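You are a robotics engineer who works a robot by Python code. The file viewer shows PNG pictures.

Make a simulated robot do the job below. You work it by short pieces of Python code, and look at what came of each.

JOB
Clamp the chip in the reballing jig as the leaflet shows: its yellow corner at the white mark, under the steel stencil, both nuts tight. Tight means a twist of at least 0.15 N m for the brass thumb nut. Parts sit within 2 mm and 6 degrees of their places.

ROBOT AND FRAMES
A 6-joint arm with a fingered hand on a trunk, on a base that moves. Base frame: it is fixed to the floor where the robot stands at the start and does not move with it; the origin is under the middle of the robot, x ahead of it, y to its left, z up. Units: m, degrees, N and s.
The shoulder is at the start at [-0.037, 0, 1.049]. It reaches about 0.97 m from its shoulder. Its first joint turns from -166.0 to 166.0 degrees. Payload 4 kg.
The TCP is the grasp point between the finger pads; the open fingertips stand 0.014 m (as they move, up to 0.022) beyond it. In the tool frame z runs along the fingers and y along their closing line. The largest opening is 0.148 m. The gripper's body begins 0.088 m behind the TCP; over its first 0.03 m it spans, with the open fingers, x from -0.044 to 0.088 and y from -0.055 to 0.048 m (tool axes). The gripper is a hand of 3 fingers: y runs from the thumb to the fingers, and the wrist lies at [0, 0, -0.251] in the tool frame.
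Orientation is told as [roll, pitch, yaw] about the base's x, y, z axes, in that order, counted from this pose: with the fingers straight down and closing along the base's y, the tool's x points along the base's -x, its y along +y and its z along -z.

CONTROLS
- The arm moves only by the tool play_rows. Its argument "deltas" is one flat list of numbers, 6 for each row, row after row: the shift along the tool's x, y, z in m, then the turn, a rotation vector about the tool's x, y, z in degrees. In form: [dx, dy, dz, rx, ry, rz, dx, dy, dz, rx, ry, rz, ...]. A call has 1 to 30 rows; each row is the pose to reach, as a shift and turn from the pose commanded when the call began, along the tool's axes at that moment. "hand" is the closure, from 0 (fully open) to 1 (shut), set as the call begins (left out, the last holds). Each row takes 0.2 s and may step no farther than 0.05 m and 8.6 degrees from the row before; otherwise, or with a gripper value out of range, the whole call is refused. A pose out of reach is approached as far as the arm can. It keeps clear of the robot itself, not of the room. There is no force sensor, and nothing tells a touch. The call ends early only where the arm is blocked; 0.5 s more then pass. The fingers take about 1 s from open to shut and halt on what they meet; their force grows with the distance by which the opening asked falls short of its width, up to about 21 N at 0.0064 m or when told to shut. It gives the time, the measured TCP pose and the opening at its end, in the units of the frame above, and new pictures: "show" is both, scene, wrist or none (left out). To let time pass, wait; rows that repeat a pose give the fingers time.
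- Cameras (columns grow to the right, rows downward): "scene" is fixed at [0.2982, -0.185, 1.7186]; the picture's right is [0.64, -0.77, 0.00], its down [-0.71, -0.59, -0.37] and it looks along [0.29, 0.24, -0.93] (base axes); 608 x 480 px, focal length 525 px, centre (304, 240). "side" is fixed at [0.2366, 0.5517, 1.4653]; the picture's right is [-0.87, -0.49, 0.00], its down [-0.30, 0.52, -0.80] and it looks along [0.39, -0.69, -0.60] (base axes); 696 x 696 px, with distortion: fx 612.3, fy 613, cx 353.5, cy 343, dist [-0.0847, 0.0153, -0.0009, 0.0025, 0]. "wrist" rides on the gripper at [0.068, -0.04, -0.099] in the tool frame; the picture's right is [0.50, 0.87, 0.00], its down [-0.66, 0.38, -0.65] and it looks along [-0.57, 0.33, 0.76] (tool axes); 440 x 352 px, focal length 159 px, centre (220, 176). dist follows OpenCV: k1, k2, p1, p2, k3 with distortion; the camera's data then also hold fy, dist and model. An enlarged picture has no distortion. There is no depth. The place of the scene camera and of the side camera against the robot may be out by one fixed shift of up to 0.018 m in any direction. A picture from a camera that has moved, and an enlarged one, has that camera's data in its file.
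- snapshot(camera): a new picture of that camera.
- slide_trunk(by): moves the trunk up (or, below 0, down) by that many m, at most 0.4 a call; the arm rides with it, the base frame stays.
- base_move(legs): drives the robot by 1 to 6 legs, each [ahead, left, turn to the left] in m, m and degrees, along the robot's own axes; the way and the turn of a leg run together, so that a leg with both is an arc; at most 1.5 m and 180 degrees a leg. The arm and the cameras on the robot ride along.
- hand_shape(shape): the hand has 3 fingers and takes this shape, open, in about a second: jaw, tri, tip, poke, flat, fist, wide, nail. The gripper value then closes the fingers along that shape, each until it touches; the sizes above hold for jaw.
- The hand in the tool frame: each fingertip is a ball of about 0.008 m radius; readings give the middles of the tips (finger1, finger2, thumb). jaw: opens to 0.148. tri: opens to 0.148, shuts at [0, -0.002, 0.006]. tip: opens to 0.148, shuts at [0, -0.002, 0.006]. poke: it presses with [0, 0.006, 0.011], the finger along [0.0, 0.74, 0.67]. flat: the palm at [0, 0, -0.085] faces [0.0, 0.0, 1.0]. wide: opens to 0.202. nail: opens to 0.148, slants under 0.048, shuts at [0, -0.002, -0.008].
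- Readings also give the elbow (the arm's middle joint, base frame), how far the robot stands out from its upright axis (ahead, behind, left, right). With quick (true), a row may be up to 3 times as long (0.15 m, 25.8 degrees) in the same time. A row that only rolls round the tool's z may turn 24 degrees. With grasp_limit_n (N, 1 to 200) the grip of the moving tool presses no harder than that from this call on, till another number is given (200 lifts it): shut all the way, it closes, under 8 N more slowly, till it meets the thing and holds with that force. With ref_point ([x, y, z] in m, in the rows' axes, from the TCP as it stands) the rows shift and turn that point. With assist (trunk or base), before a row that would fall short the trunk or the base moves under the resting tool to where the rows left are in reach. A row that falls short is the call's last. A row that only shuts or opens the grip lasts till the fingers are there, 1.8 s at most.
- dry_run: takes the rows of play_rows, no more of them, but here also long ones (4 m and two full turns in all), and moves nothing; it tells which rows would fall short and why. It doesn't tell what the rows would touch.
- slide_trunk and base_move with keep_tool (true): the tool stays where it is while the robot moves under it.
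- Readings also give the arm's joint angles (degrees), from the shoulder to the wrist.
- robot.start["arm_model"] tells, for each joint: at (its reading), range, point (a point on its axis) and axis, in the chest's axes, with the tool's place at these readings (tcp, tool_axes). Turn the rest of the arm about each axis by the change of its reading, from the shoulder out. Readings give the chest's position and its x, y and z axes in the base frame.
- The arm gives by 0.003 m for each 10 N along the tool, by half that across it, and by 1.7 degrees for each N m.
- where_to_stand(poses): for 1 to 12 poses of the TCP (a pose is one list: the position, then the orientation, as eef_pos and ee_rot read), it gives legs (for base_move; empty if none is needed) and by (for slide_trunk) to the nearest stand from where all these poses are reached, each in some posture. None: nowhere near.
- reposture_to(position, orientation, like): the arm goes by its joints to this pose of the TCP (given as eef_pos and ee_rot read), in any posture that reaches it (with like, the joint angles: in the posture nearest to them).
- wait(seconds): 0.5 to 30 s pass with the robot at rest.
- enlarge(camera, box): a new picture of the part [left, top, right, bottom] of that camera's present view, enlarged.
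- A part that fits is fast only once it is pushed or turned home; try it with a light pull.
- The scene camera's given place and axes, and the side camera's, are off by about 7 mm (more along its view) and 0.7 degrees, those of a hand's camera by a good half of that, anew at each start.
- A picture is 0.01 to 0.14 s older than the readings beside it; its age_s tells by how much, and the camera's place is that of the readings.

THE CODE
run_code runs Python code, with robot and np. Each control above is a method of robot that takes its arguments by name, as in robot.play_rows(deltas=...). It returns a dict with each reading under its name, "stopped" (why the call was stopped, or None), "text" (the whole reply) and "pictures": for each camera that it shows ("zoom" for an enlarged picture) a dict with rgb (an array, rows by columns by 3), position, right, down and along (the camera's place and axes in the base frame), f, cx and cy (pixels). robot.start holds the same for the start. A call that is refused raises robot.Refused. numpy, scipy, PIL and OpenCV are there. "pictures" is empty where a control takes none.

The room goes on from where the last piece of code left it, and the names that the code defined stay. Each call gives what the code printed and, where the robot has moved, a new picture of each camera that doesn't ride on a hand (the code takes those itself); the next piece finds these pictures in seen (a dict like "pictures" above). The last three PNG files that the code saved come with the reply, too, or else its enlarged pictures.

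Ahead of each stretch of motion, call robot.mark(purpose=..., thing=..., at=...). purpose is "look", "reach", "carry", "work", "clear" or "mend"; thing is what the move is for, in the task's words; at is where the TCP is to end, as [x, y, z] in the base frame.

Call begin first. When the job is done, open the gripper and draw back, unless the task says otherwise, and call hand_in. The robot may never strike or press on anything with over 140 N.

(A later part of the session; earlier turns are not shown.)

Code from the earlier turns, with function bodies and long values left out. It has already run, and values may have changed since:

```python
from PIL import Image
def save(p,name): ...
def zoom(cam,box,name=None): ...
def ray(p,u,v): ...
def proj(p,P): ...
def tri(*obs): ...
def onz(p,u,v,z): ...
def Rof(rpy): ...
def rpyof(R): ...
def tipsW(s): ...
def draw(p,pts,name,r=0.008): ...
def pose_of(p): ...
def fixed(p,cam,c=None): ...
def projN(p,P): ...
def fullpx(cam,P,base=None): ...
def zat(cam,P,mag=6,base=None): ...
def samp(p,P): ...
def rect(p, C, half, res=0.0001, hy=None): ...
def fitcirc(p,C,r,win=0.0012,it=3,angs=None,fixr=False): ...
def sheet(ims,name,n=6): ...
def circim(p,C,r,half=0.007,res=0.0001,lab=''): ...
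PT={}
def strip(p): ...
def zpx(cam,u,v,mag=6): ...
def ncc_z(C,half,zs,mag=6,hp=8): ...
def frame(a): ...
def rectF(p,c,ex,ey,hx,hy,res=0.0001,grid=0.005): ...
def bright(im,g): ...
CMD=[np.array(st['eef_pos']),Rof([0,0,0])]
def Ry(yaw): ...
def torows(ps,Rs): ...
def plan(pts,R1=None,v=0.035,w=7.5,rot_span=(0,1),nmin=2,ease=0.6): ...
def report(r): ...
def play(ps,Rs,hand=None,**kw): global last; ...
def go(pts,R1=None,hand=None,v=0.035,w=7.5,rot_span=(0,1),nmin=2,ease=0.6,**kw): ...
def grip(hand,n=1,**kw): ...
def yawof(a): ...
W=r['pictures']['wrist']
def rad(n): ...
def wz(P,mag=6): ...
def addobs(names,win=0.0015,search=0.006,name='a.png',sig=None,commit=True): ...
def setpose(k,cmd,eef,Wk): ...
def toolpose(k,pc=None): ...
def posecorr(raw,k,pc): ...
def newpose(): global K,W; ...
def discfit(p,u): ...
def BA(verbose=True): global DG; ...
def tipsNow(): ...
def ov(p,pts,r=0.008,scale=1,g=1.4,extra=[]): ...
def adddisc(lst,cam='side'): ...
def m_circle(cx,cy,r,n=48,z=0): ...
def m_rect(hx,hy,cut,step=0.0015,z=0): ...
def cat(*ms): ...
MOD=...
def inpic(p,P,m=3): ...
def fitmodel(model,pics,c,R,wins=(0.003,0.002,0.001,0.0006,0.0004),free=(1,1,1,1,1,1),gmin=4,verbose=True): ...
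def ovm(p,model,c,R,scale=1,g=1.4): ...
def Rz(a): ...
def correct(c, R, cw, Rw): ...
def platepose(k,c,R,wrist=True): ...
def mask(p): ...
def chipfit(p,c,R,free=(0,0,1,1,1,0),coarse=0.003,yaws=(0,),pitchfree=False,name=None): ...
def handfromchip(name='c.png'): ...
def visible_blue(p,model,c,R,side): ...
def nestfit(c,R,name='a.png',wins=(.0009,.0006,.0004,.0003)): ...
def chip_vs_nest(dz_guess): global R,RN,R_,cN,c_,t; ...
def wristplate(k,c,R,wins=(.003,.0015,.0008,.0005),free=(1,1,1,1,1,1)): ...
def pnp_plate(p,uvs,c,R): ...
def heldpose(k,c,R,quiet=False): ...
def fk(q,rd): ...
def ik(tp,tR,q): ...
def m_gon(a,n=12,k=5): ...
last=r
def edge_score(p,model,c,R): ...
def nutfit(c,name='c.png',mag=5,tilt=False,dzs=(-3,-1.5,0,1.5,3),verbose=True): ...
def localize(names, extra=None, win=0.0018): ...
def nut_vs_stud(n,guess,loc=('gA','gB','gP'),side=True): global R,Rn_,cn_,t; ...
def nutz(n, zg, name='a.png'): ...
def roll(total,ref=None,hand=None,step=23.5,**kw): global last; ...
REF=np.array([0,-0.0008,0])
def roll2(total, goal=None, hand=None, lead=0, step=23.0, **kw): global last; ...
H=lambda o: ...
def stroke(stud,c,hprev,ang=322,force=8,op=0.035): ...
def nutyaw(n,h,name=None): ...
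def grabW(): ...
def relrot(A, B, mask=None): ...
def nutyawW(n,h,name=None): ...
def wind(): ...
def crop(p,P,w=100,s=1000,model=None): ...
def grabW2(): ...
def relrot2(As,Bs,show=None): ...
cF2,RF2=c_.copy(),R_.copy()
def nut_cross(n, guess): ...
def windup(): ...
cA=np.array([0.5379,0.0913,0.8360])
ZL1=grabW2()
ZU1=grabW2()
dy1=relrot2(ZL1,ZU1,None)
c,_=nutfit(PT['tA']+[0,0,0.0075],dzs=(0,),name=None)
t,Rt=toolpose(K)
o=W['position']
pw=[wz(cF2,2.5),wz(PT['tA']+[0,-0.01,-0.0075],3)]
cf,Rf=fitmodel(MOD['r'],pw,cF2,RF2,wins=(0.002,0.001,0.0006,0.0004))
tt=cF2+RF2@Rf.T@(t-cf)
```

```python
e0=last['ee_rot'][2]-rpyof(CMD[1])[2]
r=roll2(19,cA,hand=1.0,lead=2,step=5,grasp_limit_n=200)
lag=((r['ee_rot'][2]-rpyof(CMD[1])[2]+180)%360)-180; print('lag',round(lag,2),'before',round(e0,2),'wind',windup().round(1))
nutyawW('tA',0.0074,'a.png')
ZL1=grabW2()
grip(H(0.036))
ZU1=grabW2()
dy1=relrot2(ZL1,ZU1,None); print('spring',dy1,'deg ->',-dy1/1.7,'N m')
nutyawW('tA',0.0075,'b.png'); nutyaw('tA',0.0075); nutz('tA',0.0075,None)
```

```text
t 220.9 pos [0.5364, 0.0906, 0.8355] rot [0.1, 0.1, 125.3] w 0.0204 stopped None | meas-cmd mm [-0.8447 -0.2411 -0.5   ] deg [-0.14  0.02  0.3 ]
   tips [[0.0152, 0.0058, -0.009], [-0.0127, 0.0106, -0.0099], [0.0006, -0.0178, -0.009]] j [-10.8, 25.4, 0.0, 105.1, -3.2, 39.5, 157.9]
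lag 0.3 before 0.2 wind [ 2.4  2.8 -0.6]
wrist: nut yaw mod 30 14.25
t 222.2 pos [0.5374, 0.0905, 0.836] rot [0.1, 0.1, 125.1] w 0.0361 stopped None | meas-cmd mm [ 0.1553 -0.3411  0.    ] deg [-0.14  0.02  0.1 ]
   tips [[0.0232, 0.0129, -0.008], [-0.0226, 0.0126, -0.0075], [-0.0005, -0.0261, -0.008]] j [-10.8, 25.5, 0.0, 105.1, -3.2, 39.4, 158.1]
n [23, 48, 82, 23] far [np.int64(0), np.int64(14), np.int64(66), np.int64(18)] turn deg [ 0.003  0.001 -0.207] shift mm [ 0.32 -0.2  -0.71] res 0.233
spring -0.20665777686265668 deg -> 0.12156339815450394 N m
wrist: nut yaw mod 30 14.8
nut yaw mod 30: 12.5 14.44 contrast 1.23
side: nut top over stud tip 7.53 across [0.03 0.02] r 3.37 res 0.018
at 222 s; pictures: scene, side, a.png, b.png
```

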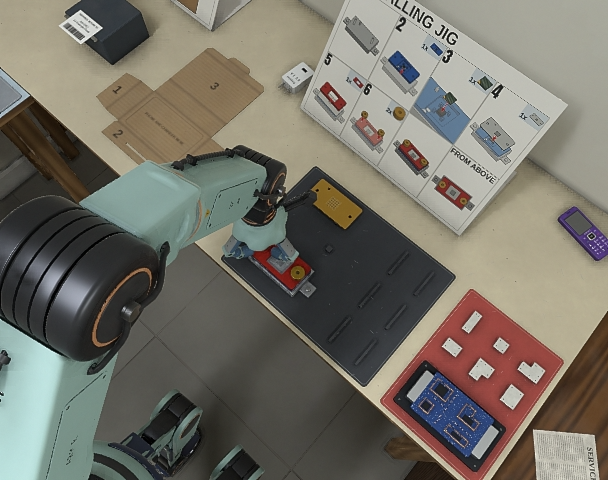

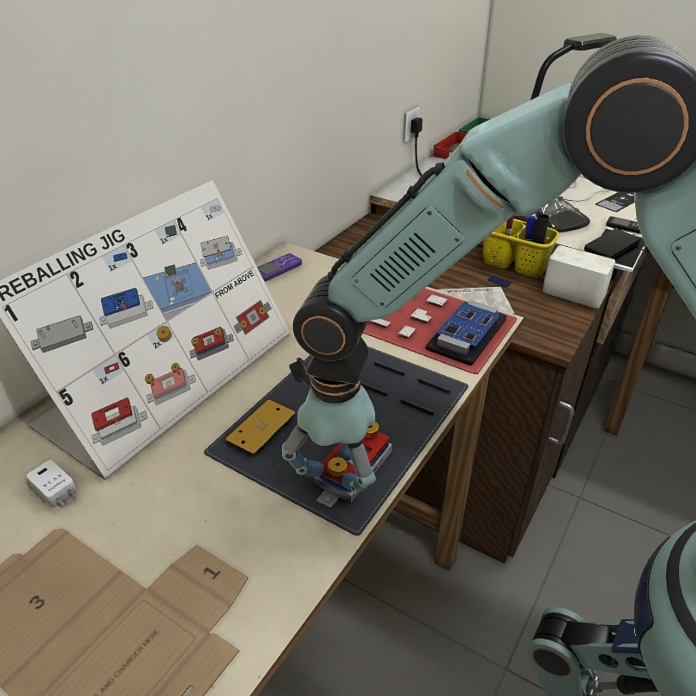

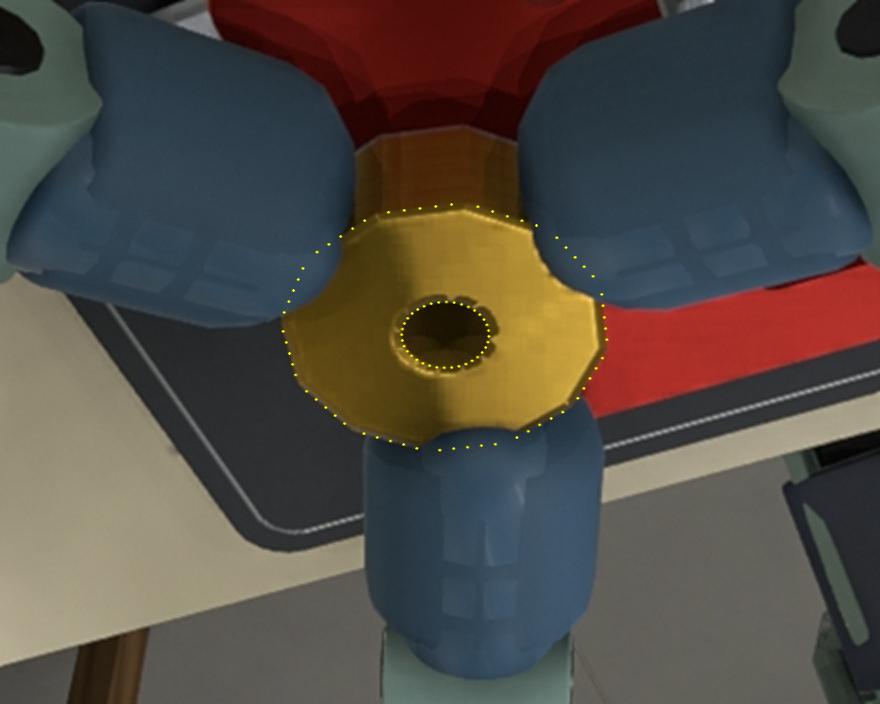

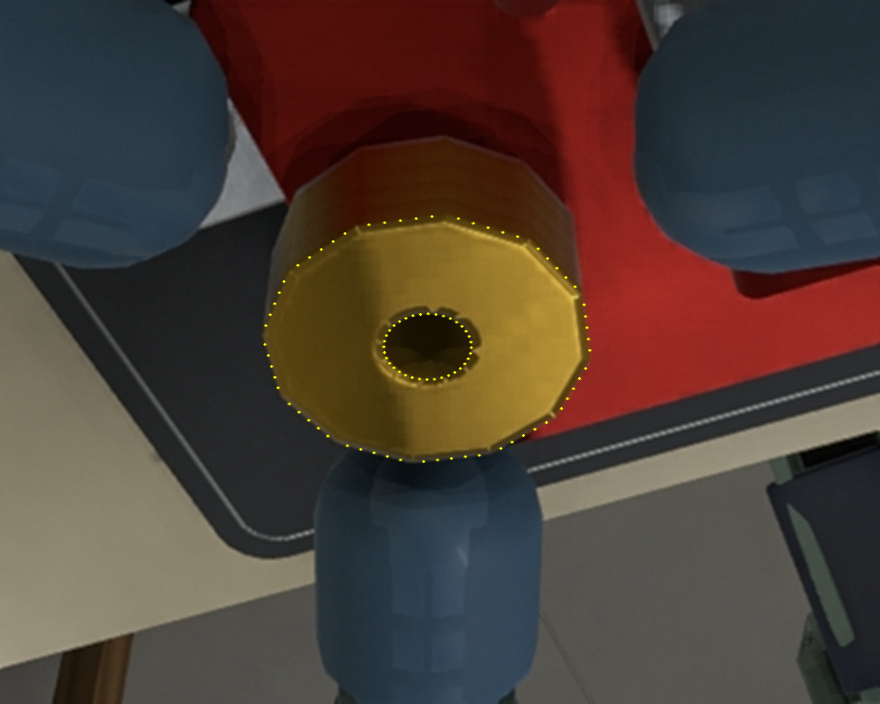

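```python
Z0=ZU1; p_0=CMD[0].copy(); ex=CMD[1][:,0]
play([p_0,p_0,p_0+ex*0.001,p_0+ex*0.002],[CMD[1]]*4,hand=1.0,grasp_limit_n=200)
Z1=grabW2(); d1=relrot2(Z0,Z1); print('wrist lag',round(d1,3),'deg ->',round(d1/1.7,3),'N m','wind',windup().round(1))
nutyawW('tA',0.0074,'a.png')
```

```text
t 224.1 pos [0.5373, 0.0898, 0.834] rot [0.1, 0.1, 125.1] w 0.0201 stopped None | meas-cmd mm [-1.0918  0.5972 -2.    ] deg [-0.14  0.02  0.1 ]
   tips [[0.014, 0.0075, -0.009], [-0.0149, 0.0096, -0.0087], [0.0003, -0.0181, -0.0089]] j [-10.6, 25.6, 0.0, 105.1, -3.2, 39.3, 157.8]
n [29, 48, 64, 23] far [np.int64(0), np.int64(15), np.int64(53), np.int64(15)] turn deg [-0.017  0.034  0.105] shift mm [ 0.13 -0.71 -0.97] res 0.263
wrist lag 0.105 deg -> 0.062 N m wind [ 0.4  0.8 -0.3]
wrist: nut yaw mod 30 15.47
at 224 s; pictures: scene, side, a.png
```

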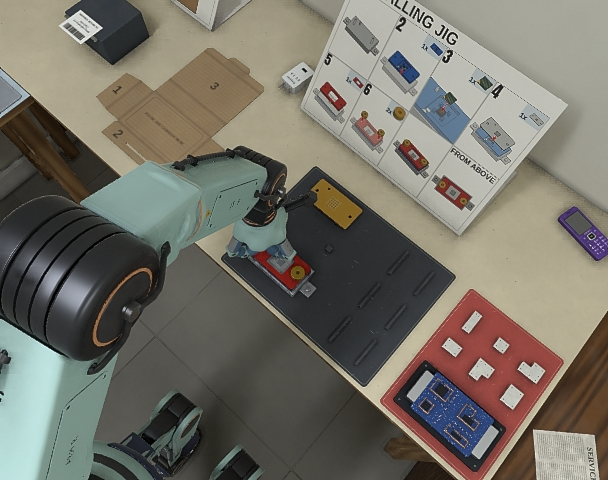

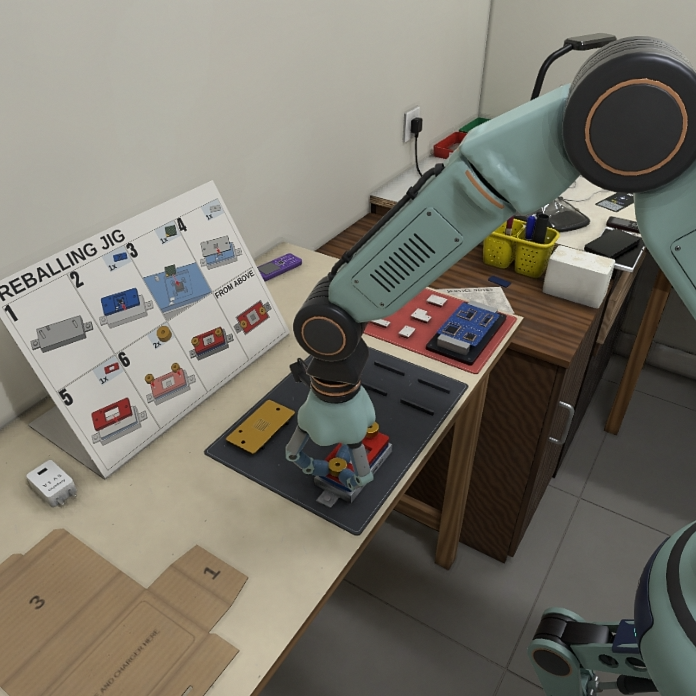

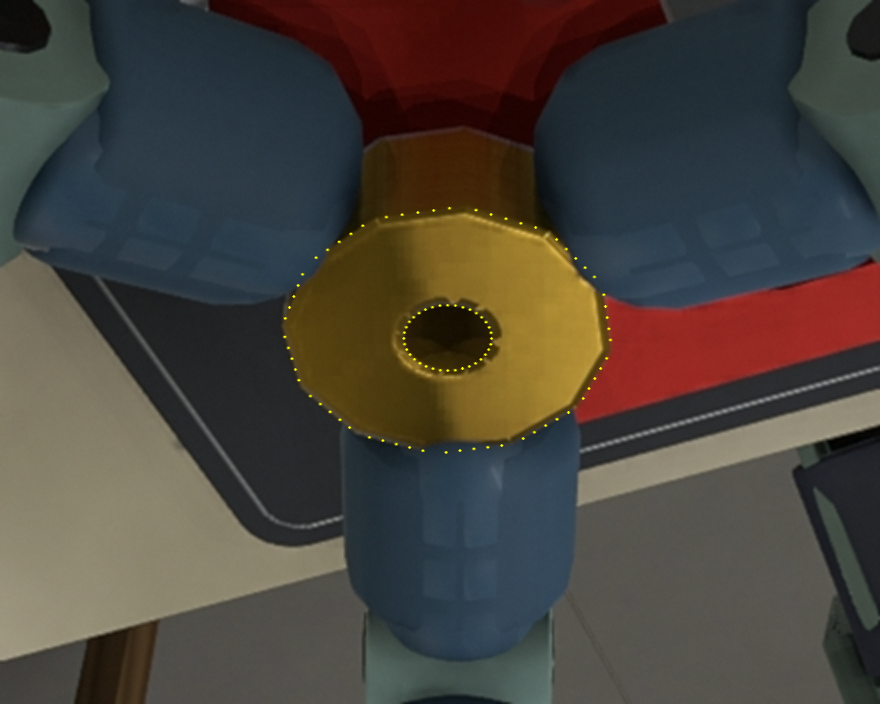

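```python
play([p_0+ex*0.0035,p_0+ex*0.0048],[CMD[1]]*2)
Z1=grabW2(); d1=relrot2(Z0,Z1); print('wrist lag',round(d1,3),'deg ->',round(d1/1.7,3),'N m','wind',windup().round(1))
nutyawW('tA',0.0074,'a.png')
```

```text
t 224.8 pos [0.5383, 0.0893, 0.8342] rot [0.2, 0.1, 125.1] w 0.02 stopped None | meas-cmd mm [-1.6978  2.3908 -1.8   ] deg [-0.2   0.11  0.1 ]
   tips [[0.0126, 0.007, -0.0091], [-0.0154, 0.0088, -0.0092], [0.0003, -0.0181, -0.0089]] j [-10.5, 25.7, 0.0, 105.0, -3.1, 39.4, 157.6]
n [14, 46, 79, 22] far [np.int64(0), np.int64(15), np.int64(65), np.int64(14)] turn deg [-0.016  0.04   0.025] shift mm [ 0.46 -2.06 -0.76] res 0.301
wrist lag 0.025 deg -> 0.015 N m wind [ 0.1 -0.1 -0.3]
wrist: nut yaw mod 30 15.16
at 225 s; pictures: scene, side, a.png
```

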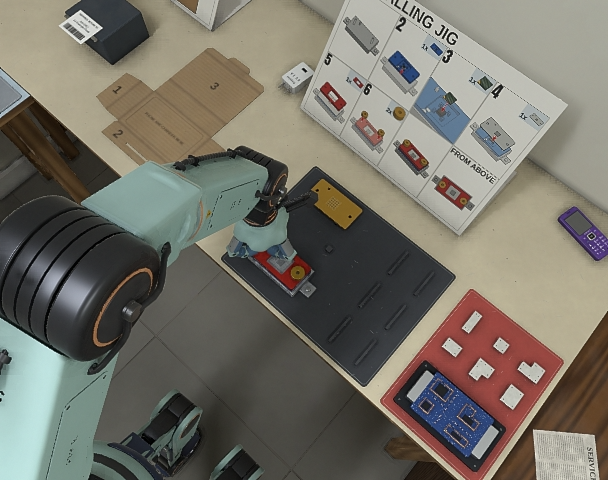

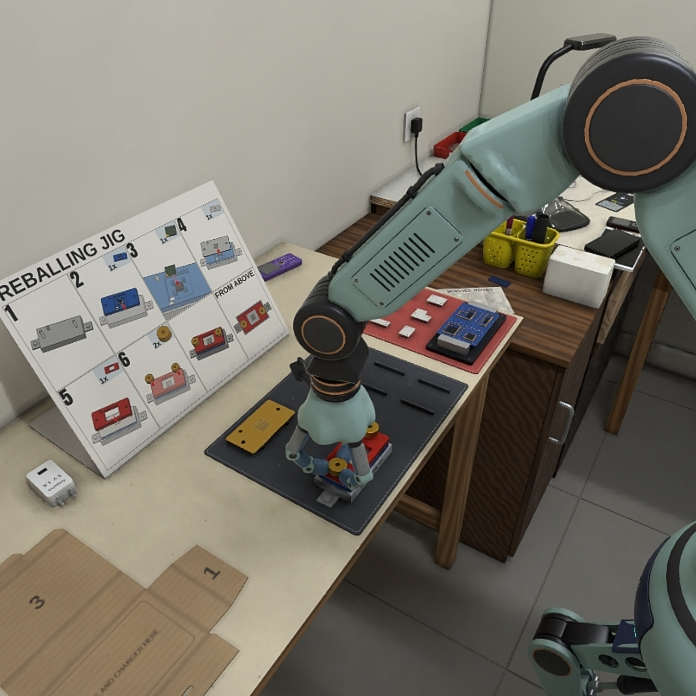

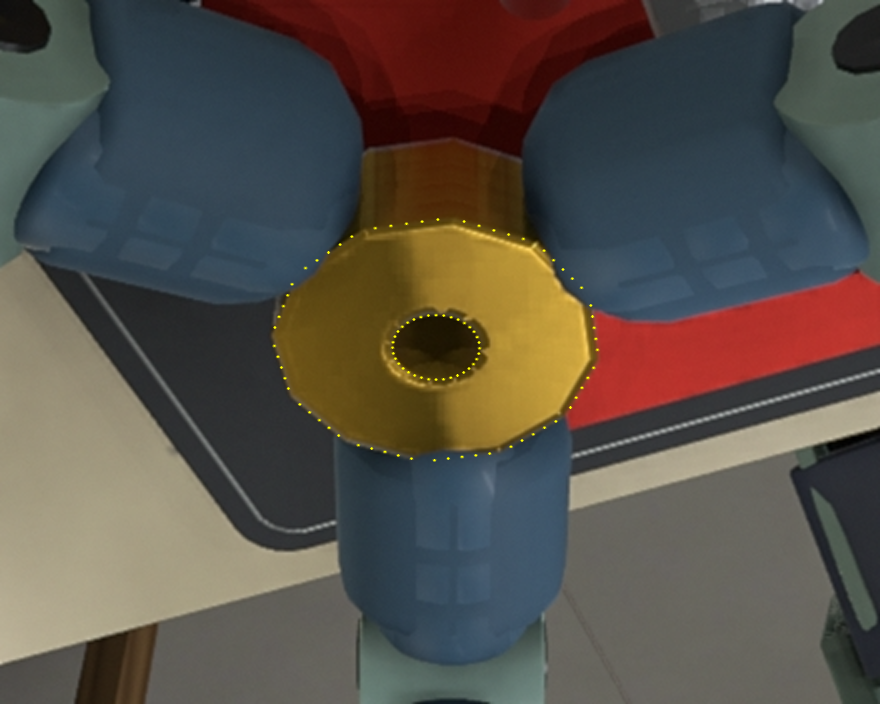

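```python
RA=Ry(168); up=np.array([0.5372,0.0911,0.860])-RA@REF
robot.mark(purpose='mend',thing='brass thumb nut',at=[float(x) for x in up])
pp,RR=plan([[p_0[0],p_0[1],0.838],up],RA,v=0.012,w=8,rot_span=(0.2,1),ease=0.4)
play(np.vstack([p_0,pp]),np.concatenate([CMD[1][None],RR]),hand=H(0.042))
r=robot.hand_shape(shape='tri'); last=r; report(r)
grip(H(0.044))
newpose(); nutfit(PT['tA']+[0,0,0.0075],dzs=(0,)); print(tipsNow())
Image.fromarray(zat('side',PT['tA']+[0,0,0.01])['rgb']).save('a.png')
```

```text
t 227.1 pos [0.5383, 0.0902, 0.8608] rot [-0.1, -0.1, 167.9] w 0.0424 stopped None | meas-cmd mm [ 1.2663 -0.1175  0.8   ] deg [ 0.12  0.08 -0.1 ]
   tips [[0.0247, 0.0146, -0.0086], [-0.0248, 0.0147, -0.0076], [-0.0003, -0.0287, -0.0089]] j [-10.7, 22.8, 0.0, 104.6, -2.6, 42.6, 114.6]
t 228.0 pos [0.5383, 0.0902, 0.8608] rot [-0.1, -0.1, 167.9] w 0.1416 stopped None | meas-cmd mm [ 1.2663 -0.1175  0.8   ] deg [ 0.12  0.08 -0.1 ]
   tips [[0.0694, 0.039, 0.0057], [-0.069, 0.0387, 0.0063], [0.0002, -0.0815, 0.006]] j [-10.7, 22.8, 0.0, 104.6, -2.6, 42.6, 114.6]
t 230.2 pos [0.5383, 0.0902, 0.8608] rot [-0.1, -0.1, 167.9] w 0.0425 stopped None | meas-cmd mm [ 1.2663 -0.1175  0.8   ] deg [ 0.12  0.08 -0.1 ]
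   tips [[0.0233, 0.0138, 0.005], [-0.0242, 0.0142, 0.0048], [-0.0002, -0.03, 0.0053]] j [-10.7, 22.8, 0.0, 104.6, -2.6, 42.5, 114.6]
nut [0.5365 0.0909 0.845 ] rpy [ 0.   0.  31.9] score 0.45 in tool mm [-1.1324 -0.2362 15.5675]
[[0.5575 0.0721 0.8555]
 [0.511  0.0816 0.8558]
 [0.5436 0.1198 0.8553]]
at 230 s; pictures: scene, side, c.png, a.png
```

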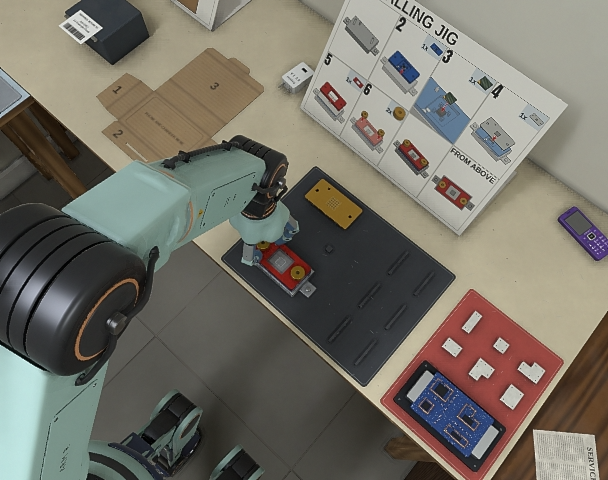

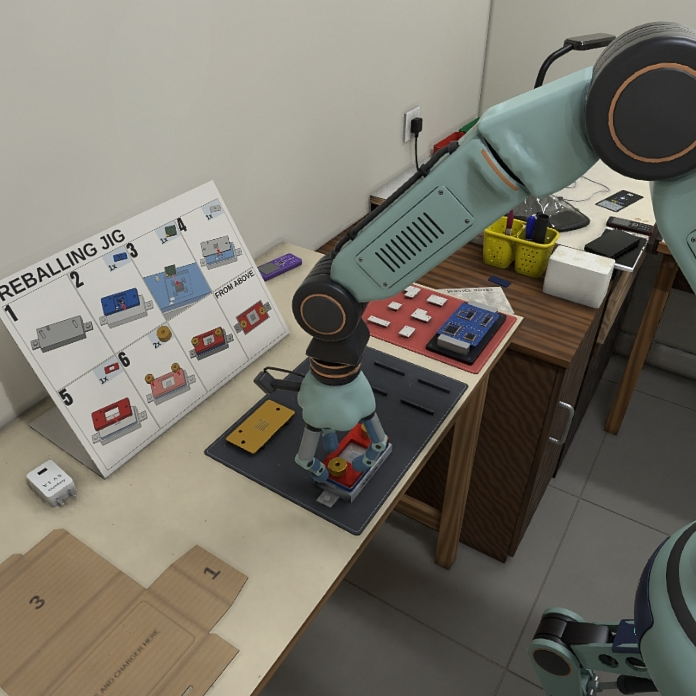

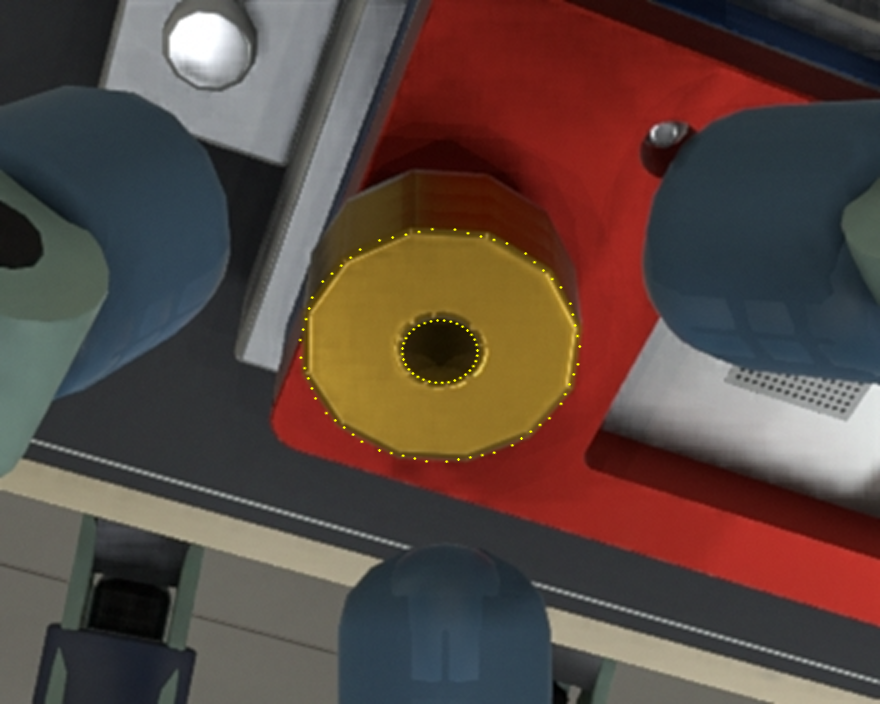

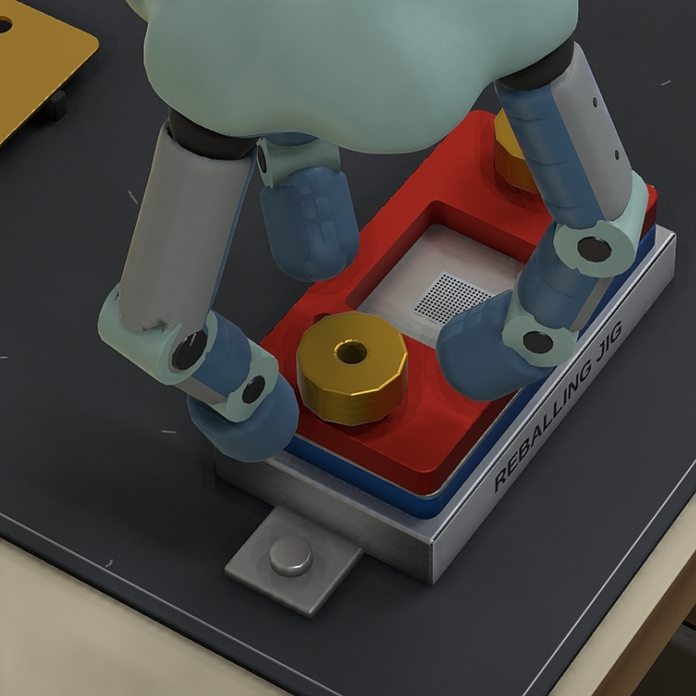

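```python
tg=CMD[0]+[-0.0008,0.0003,-0.0130]
robot.mark(purpose='work',thing='brass thumb nut',at=[float(x) for x in tg])
go([tg],nmin=3,hand=H(0.038))
newpose(); nutfit(PT['tA']+[0,0,0.0075],dzs=(0,),name=None); print(tipsNow())
e0=((last['ee_rot'][2]-rpyof(CMD[1])[2]+180)%360)-180
r=roll2(14,None,hand=1.0,lead=2,step=5,grasp_limit_n=200)
lag=((r['ee_rot'][2]-rpyof(CMD[1])[2]+180)%360)-180; print('lag',round(lag,2),'before',round(e0,2),'wind',windup().round(1))
nutyawW('tA',0.0074,'b.png'); nutyaw('tA',0.0074); nutz('tA',0.0074,'a.png')
```

```text
t 231.3 pos [0.5349, 0.0889, 0.8493] rot [-0.1, 0.0, 167.9] w 0.0375 stopped None | meas-cmd mm [-1.3337 -1.7175  2.3   ] deg [ 0.1  -0.02 -0.1 ]
   tips [[0.0231, 0.0121, 0.006], [-0.0235, 0.0126, 0.0059], [-0.0003, -0.0271, 0.0059]] j [-10.7, 23.8, 0.0, 105.4, -2.8, 40.7, 114.8]
nut [0.537  0.0911 0.8456] rpy [ 0.   0.  14.2] score 1.25 in tool mm [ 0.9827 -1.7391  2.9307]
[[0.5558 0.073  0.8425]
 [0.5101 0.0822 0.8427]
 [0.541  0.1162 0.8427]]
t 234.0 pos [0.5309, 0.0904, 0.8472] rot [0.1, -0.4, 153.8] w 0.0163 stopped None | meas-cmd mm [-5.1493 -0.281   0.2   ] deg [ 0.09  0.4  -0.2 ]
   tips [[0.0054, 0.0118, 0.0013], [-0.0045, 0.0069, 0.0028], [0.0, -0.0159, 0.0056]] j [-10.8, 23.9, 0.0, 105.6, -2.6, 40.8, 128.8]
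lag -0.2 before -0.1 wind [-7.7  3.7  0. ]
wrist: nut yaw mod 30 15.16
nut yaw mod 30: 14.25 13.33 contrast 1.51
side: nut top over stud tip 7.35 across [0.03 0.02] r 3.37 res 0.023
at 234 s; pictures: scene, side, b.png, a.png
```

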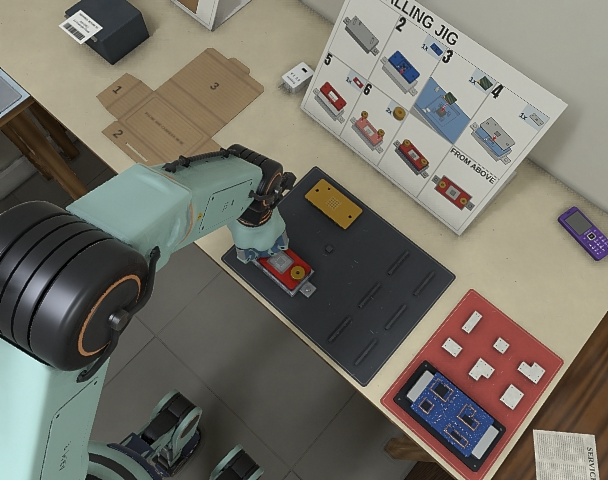

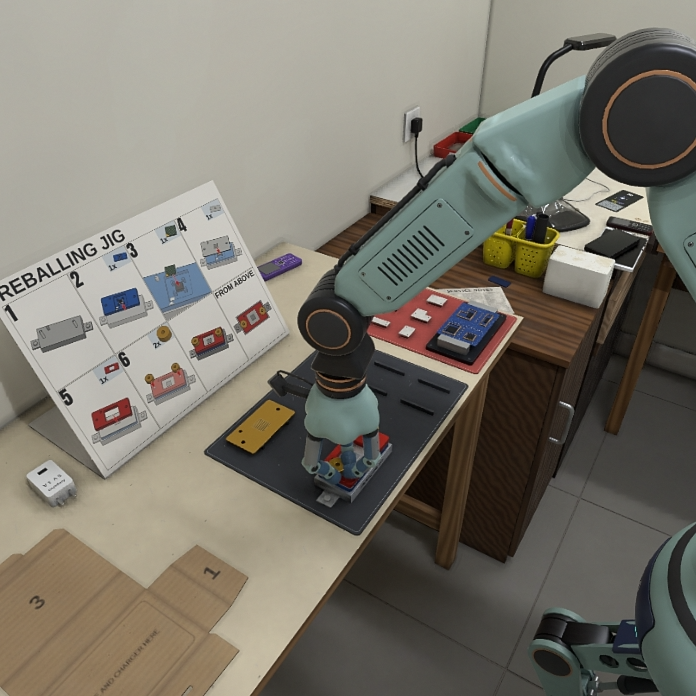

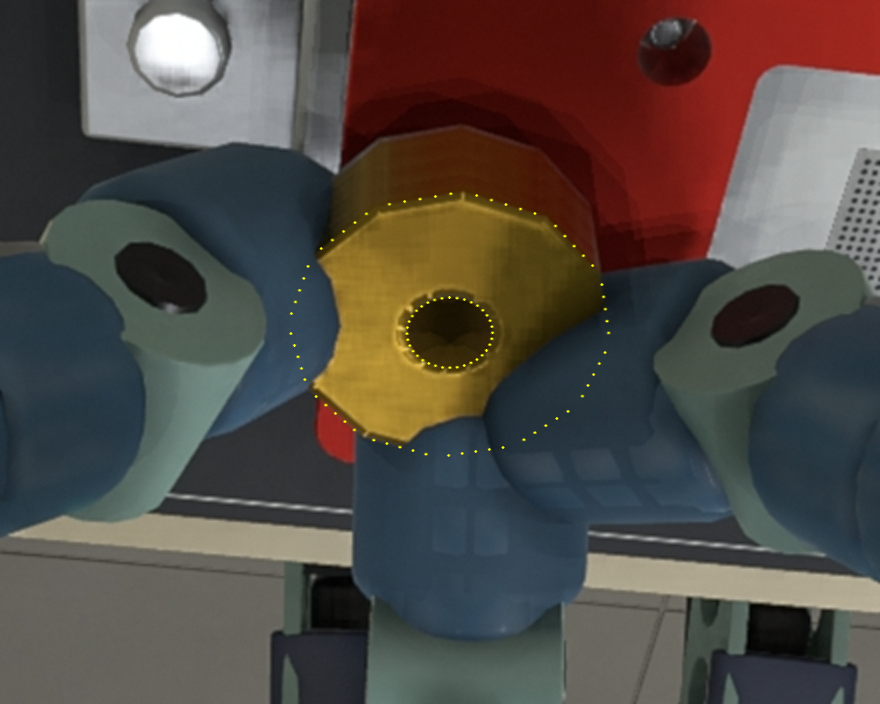

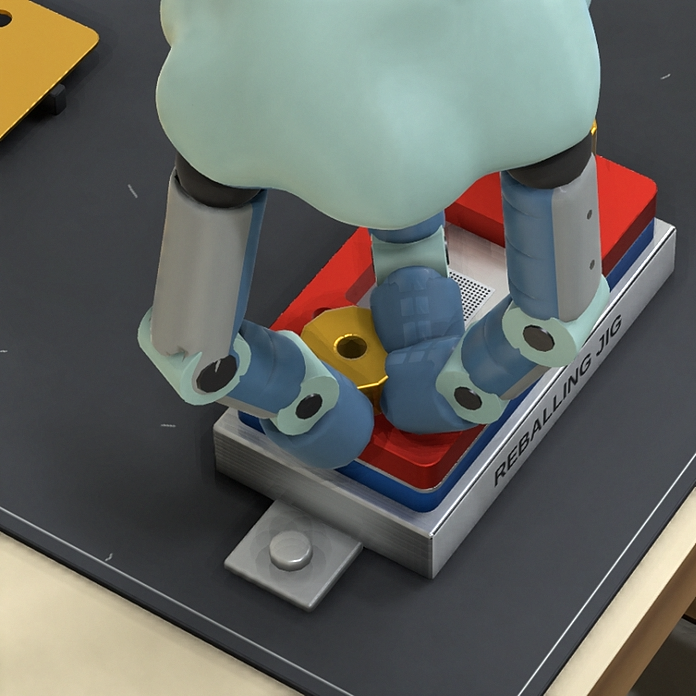

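```python
cT=CMD[0]+CMD[1]@REF+[0.0007,0.0005,-0.0022]
robot.mark(purpose='mend',thing='brass thumb nut',at=[float(x) for x in cT])
roll2(-15,cT,hand=H(0.038),lead=2,step=8)
newpose(); nutfit(PT['tA']+[0,0,0.0075],dzs=(0,),name='b.png'); print(tipsNow())
pw=[wz(cF2,2.5),wz(PT['tA']+[0,-0.01,-0.0075],3)]
cf,Rf=fitmodel(MOD['r'],pw,cF2,RF2,wins=(0.002,0.001,0.0006,0.0004)); t,Rt=toolpose(K)
tt=cF2+RF2@Rf.T@(t-cf); print('true tcp',tt,'cmd',CMD[0],'nut in tool',(Rt.T@(PT['tA']+[0,0,0.0075]-tt)*1e3).round(2))
nutz('tA',0.0075,'a.png')
```

```text
t 237.0 pos [0.5369, 0.0909, 0.8489] rot [0.3, 0.4, 169.1] w 0.039 stopped None | meas-cmd mm [-0.0474 -0.2147  4.1   ] deg [-0.37 -0.34  0.1 ]
   tips [[0.0228, 0.0138, 0.0045], [-0.0266, 0.0153, 0.0065], [0.0003, -0.0262, 0.0061]] j [-11.1, 24.0, 0.0, 105.2, -3.7, 40.5, 114.7]
nut [0.5377 0.0909 0.845 ] rpy [ 0.   0.  18.3] score 0.88 in tool mm [ 0.8103 -0.0077  2.0756]
[[0.5567 0.0732 0.8427]
 [0.5079 0.081  0.8405]
 [0.5422 0.1167 0.8409]]
fit [0.5354 0.0484 0.8294] rpy [ 0.13  0.59 -2.76] med res [(177, np.float64(0.035)), (173, np.float64(0.038))]
true tcp [0.5368 0.0917 0.8487] cmd [0.5369 0.0911 0.8448] nut in tool [0.53 0.51 2.43]
side: nut top over stud tip 7.35 across [0.03 0.02] r 3.37 res 0.024
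at 238 s; pictures: scene, side, b.png, a.png
```

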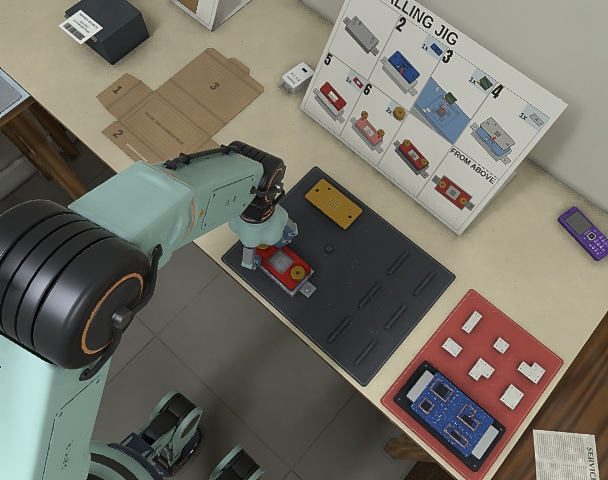

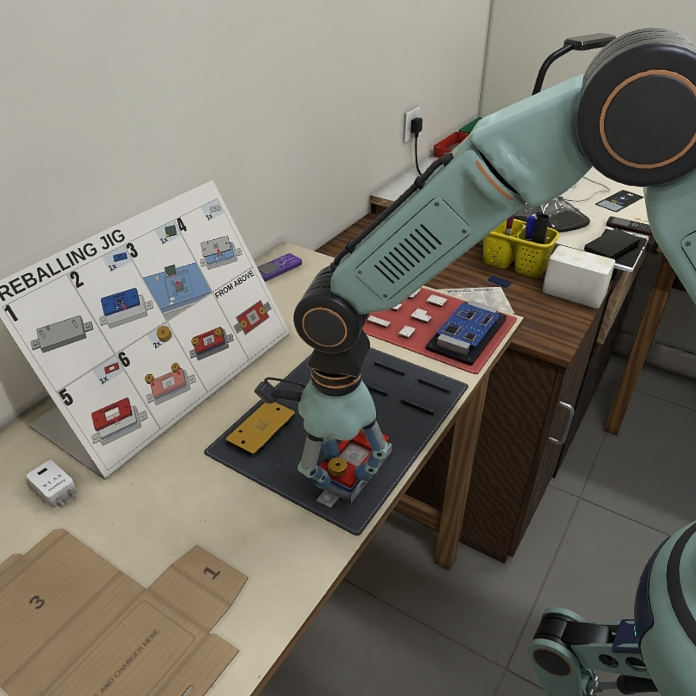

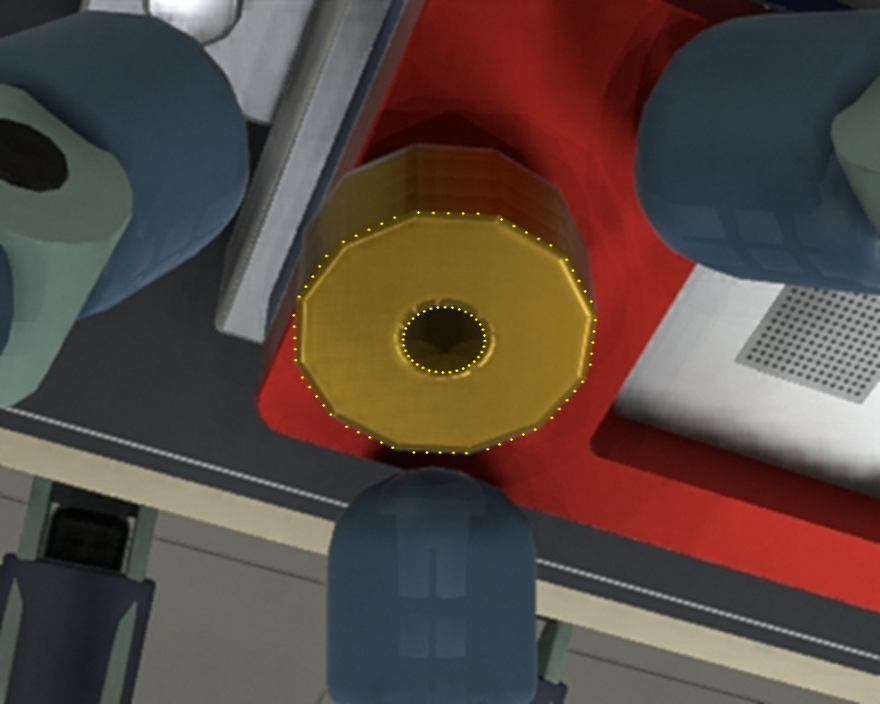

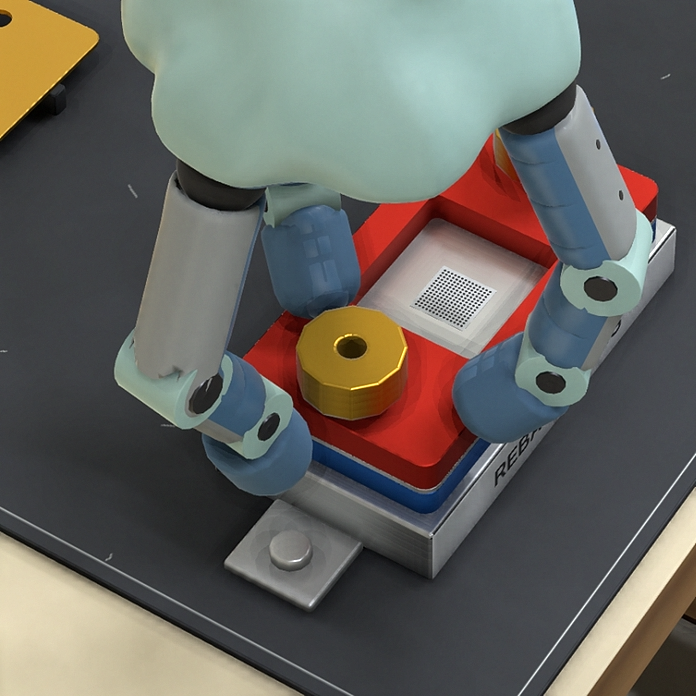

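```python
tg=CMD[0]+[0,0,0.0036]+CMD[1]@np.array([0.0004,0.0005,0])
robot.mark(purpose='work',thing='brass thumb nut',at=[float(x) for x in tg])
play([tg,tg,tg],[CMD[1]]*3,hand=1.0,grasp_limit_n=12)
e0=((last['ee_rot'][2]-rpyof(CMD[1])[2]+180)%360)-180; print('wind',windup().round(1))
Image.fromarray(zat('wrist',PT['tA']+[0,0,0.0075],5)['rgb']).save('c.png')
if abs(windup()).max()<3:
    r=roll2(12,None,step=5)
    lag=((r['ee_rot'][2]-rpyof(CMD[1])[2]+180)%360)-180; print('lag',round(lag,2),'before',round(e0,2),'wind',windup().round(1))
nutyawW('tA',0.0074,'b.png'); nutyaw('tA',0.0074); nutz('tA',0.0074,'a.png')
```

```text
t 239.4 pos [0.5376, 0.0914, 0.8506] rot [0.1, 0.2, 169.2] w 0.0186 stopped None | meas-cmd mm [0.3554 0.8524 2.2   ] deg [-0.14 -0.18  0.2 ]
   tips [[0.0144, 0.0083, 0.0067], [-0.0255, 0.0152, 0.0053], [0.0001, -0.0142, 0.0066]] j [-10.9, 23.8, 0.0, 105.0, -3.1, 40.8, 114.1]
wind [-0.1  0.4 -0.1]
t 240.7 pos [0.5393, 0.0906, 0.8484] rot [-0.2, 0.0, 157.3] w 0.0168 stopped None | meas-cmd mm [2.2153 0.0035 0.    ] deg [ 0.18 -0.08  0.3 ]
   tips [[0.0121, 0.0047, 0.0059], [-0.015, 0.0099, 0.0024], [-0.0002, -0.0128, 0.0058]] j [-10.7, 24.1, 0.0, 104.7, -2.5, 40.9, 125.2]
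lag 0.3 before 0.2 wind [1.8 1.  0.2]
wrist: nut yaw mod 30 22.73
nut yaw mod 30: 18.25 20.57 contrast 1.36
side: nut top over stud tip 7.36 across [0.03 0.02] r 3.37 res 0.028
at 241 s; pictures: scene, side, c.png, b.png, a.png
```

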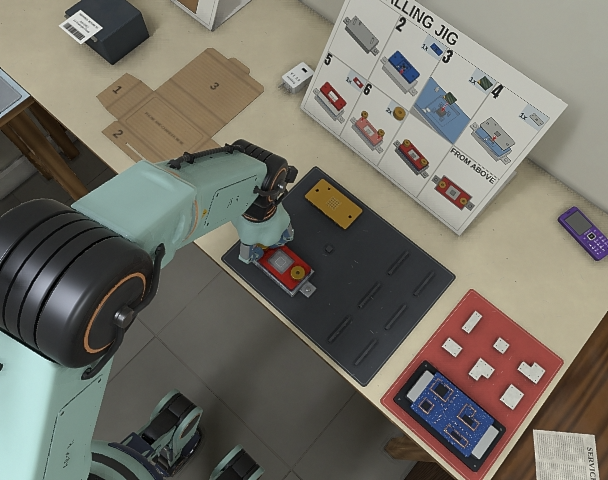

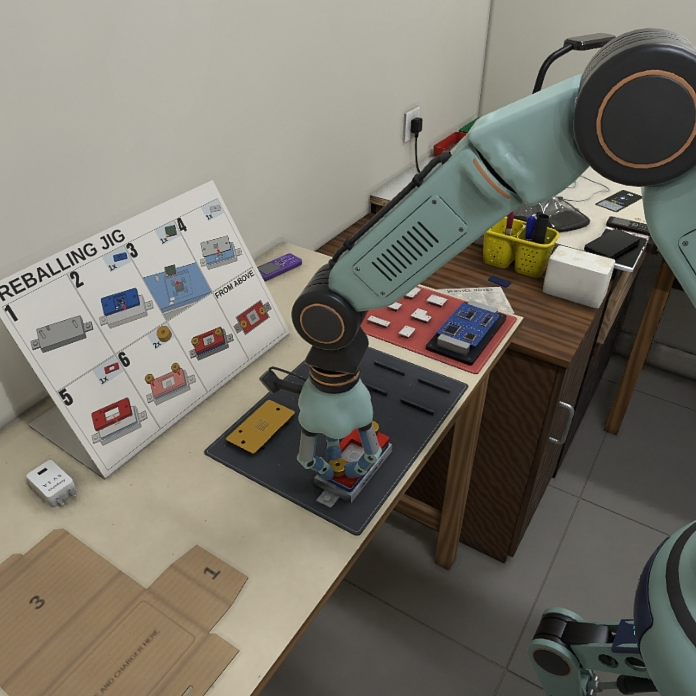

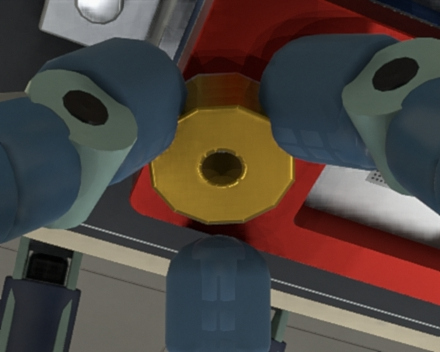

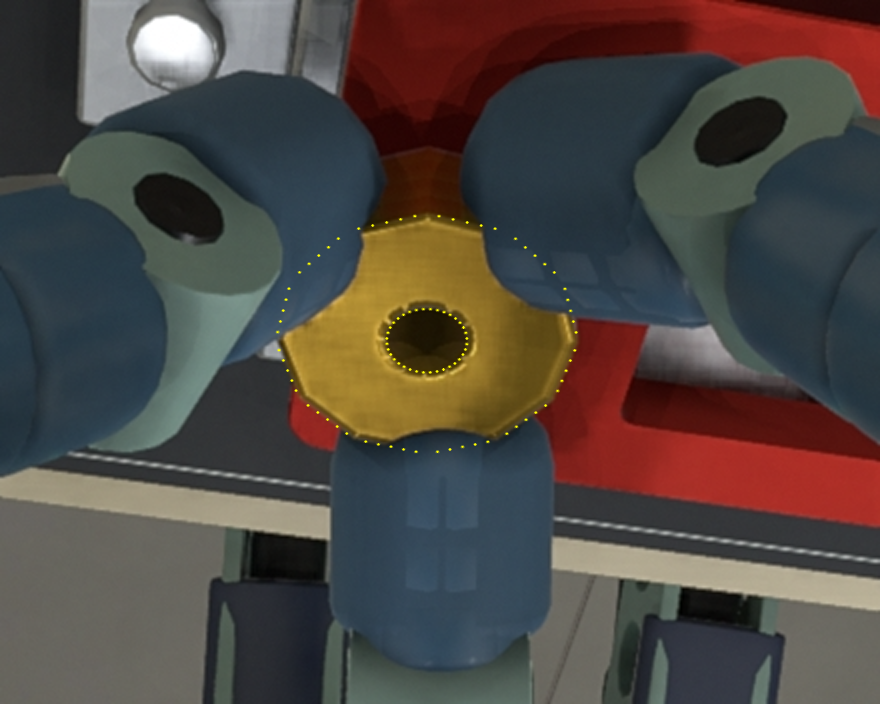

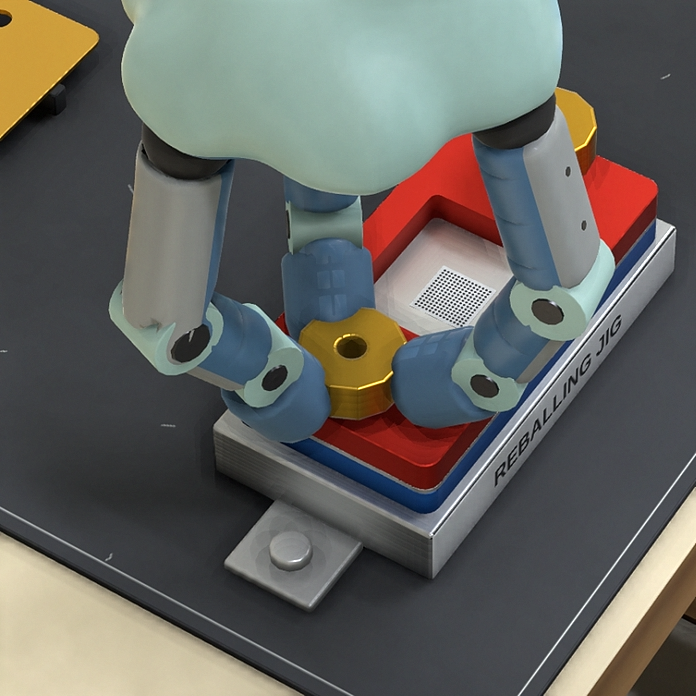

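```python
ZL1=grabW2()
grip(H(0.036))
ZU1=grabW2()
dy1=relrot2(ZL1,ZU1,None); print('spring',dy1,'deg ->',-dy1/1.7,'N m')
y=nutyawW('tA',0.0075,'b.png'); y=nutyaw('tA',0.0075); nutz('tA',0.0075,None)
c=PT['tA']+[0,0,0.0075]; p=zat('side',c); crop(p,c,80,model=ovm(p,MOD['n'],c,Rz(y),4,g=1.0)).save('a.png')
import os,glob; print(os.getcwd()); fs=sorted(glob.glob('*_zoom.png')); print(len(fs),fs[-3:]); print(os.listdir('.')[:20])
```

```text
t 242.6 pos [0.538, 0.0918, 0.8495] rot [-0.1, -0.1, 157.3] w 0.0375 stopped None | meas-cmd mm [0.9153 1.2035 1.1   ] deg [0.13 0.05 0.3 ]
   tips [[0.0231, 0.0134, 0.0056], [-0.0223, 0.0137, 0.0059], [0.0005, -0.0264, 0.0047]] j [-10.7, 24.1, 0.0, 104.8, -2.6, 41.1, 125.4]
n [13, 22, 26, 47] far [np.int64(1), np.int64(0), np.int64(25), np.int64(41)] turn deg [-0.101  0.201 -0.078] shift mm [-1.33  0.06 -0.3 ] res 0.243
spring -0.07790949086397984 deg -> 0.04582911227292932 N m
wrist: nut yaw mod 30 23.12
nut yaw mod 30: 22.0 22.73 contrast 1.18
side: nut top over stud tip 7.37 across [0.03 0.02] r 3.37 res 0.027
/workdir/runs/start0
0 []
['now.json', '.link', '.new', 'a.png', '.mark', 'c.png', '.shown', 'printed.txt', 'pics', 'b.png']
at 245 s; pictures: scene, side, b.png, a.png
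```

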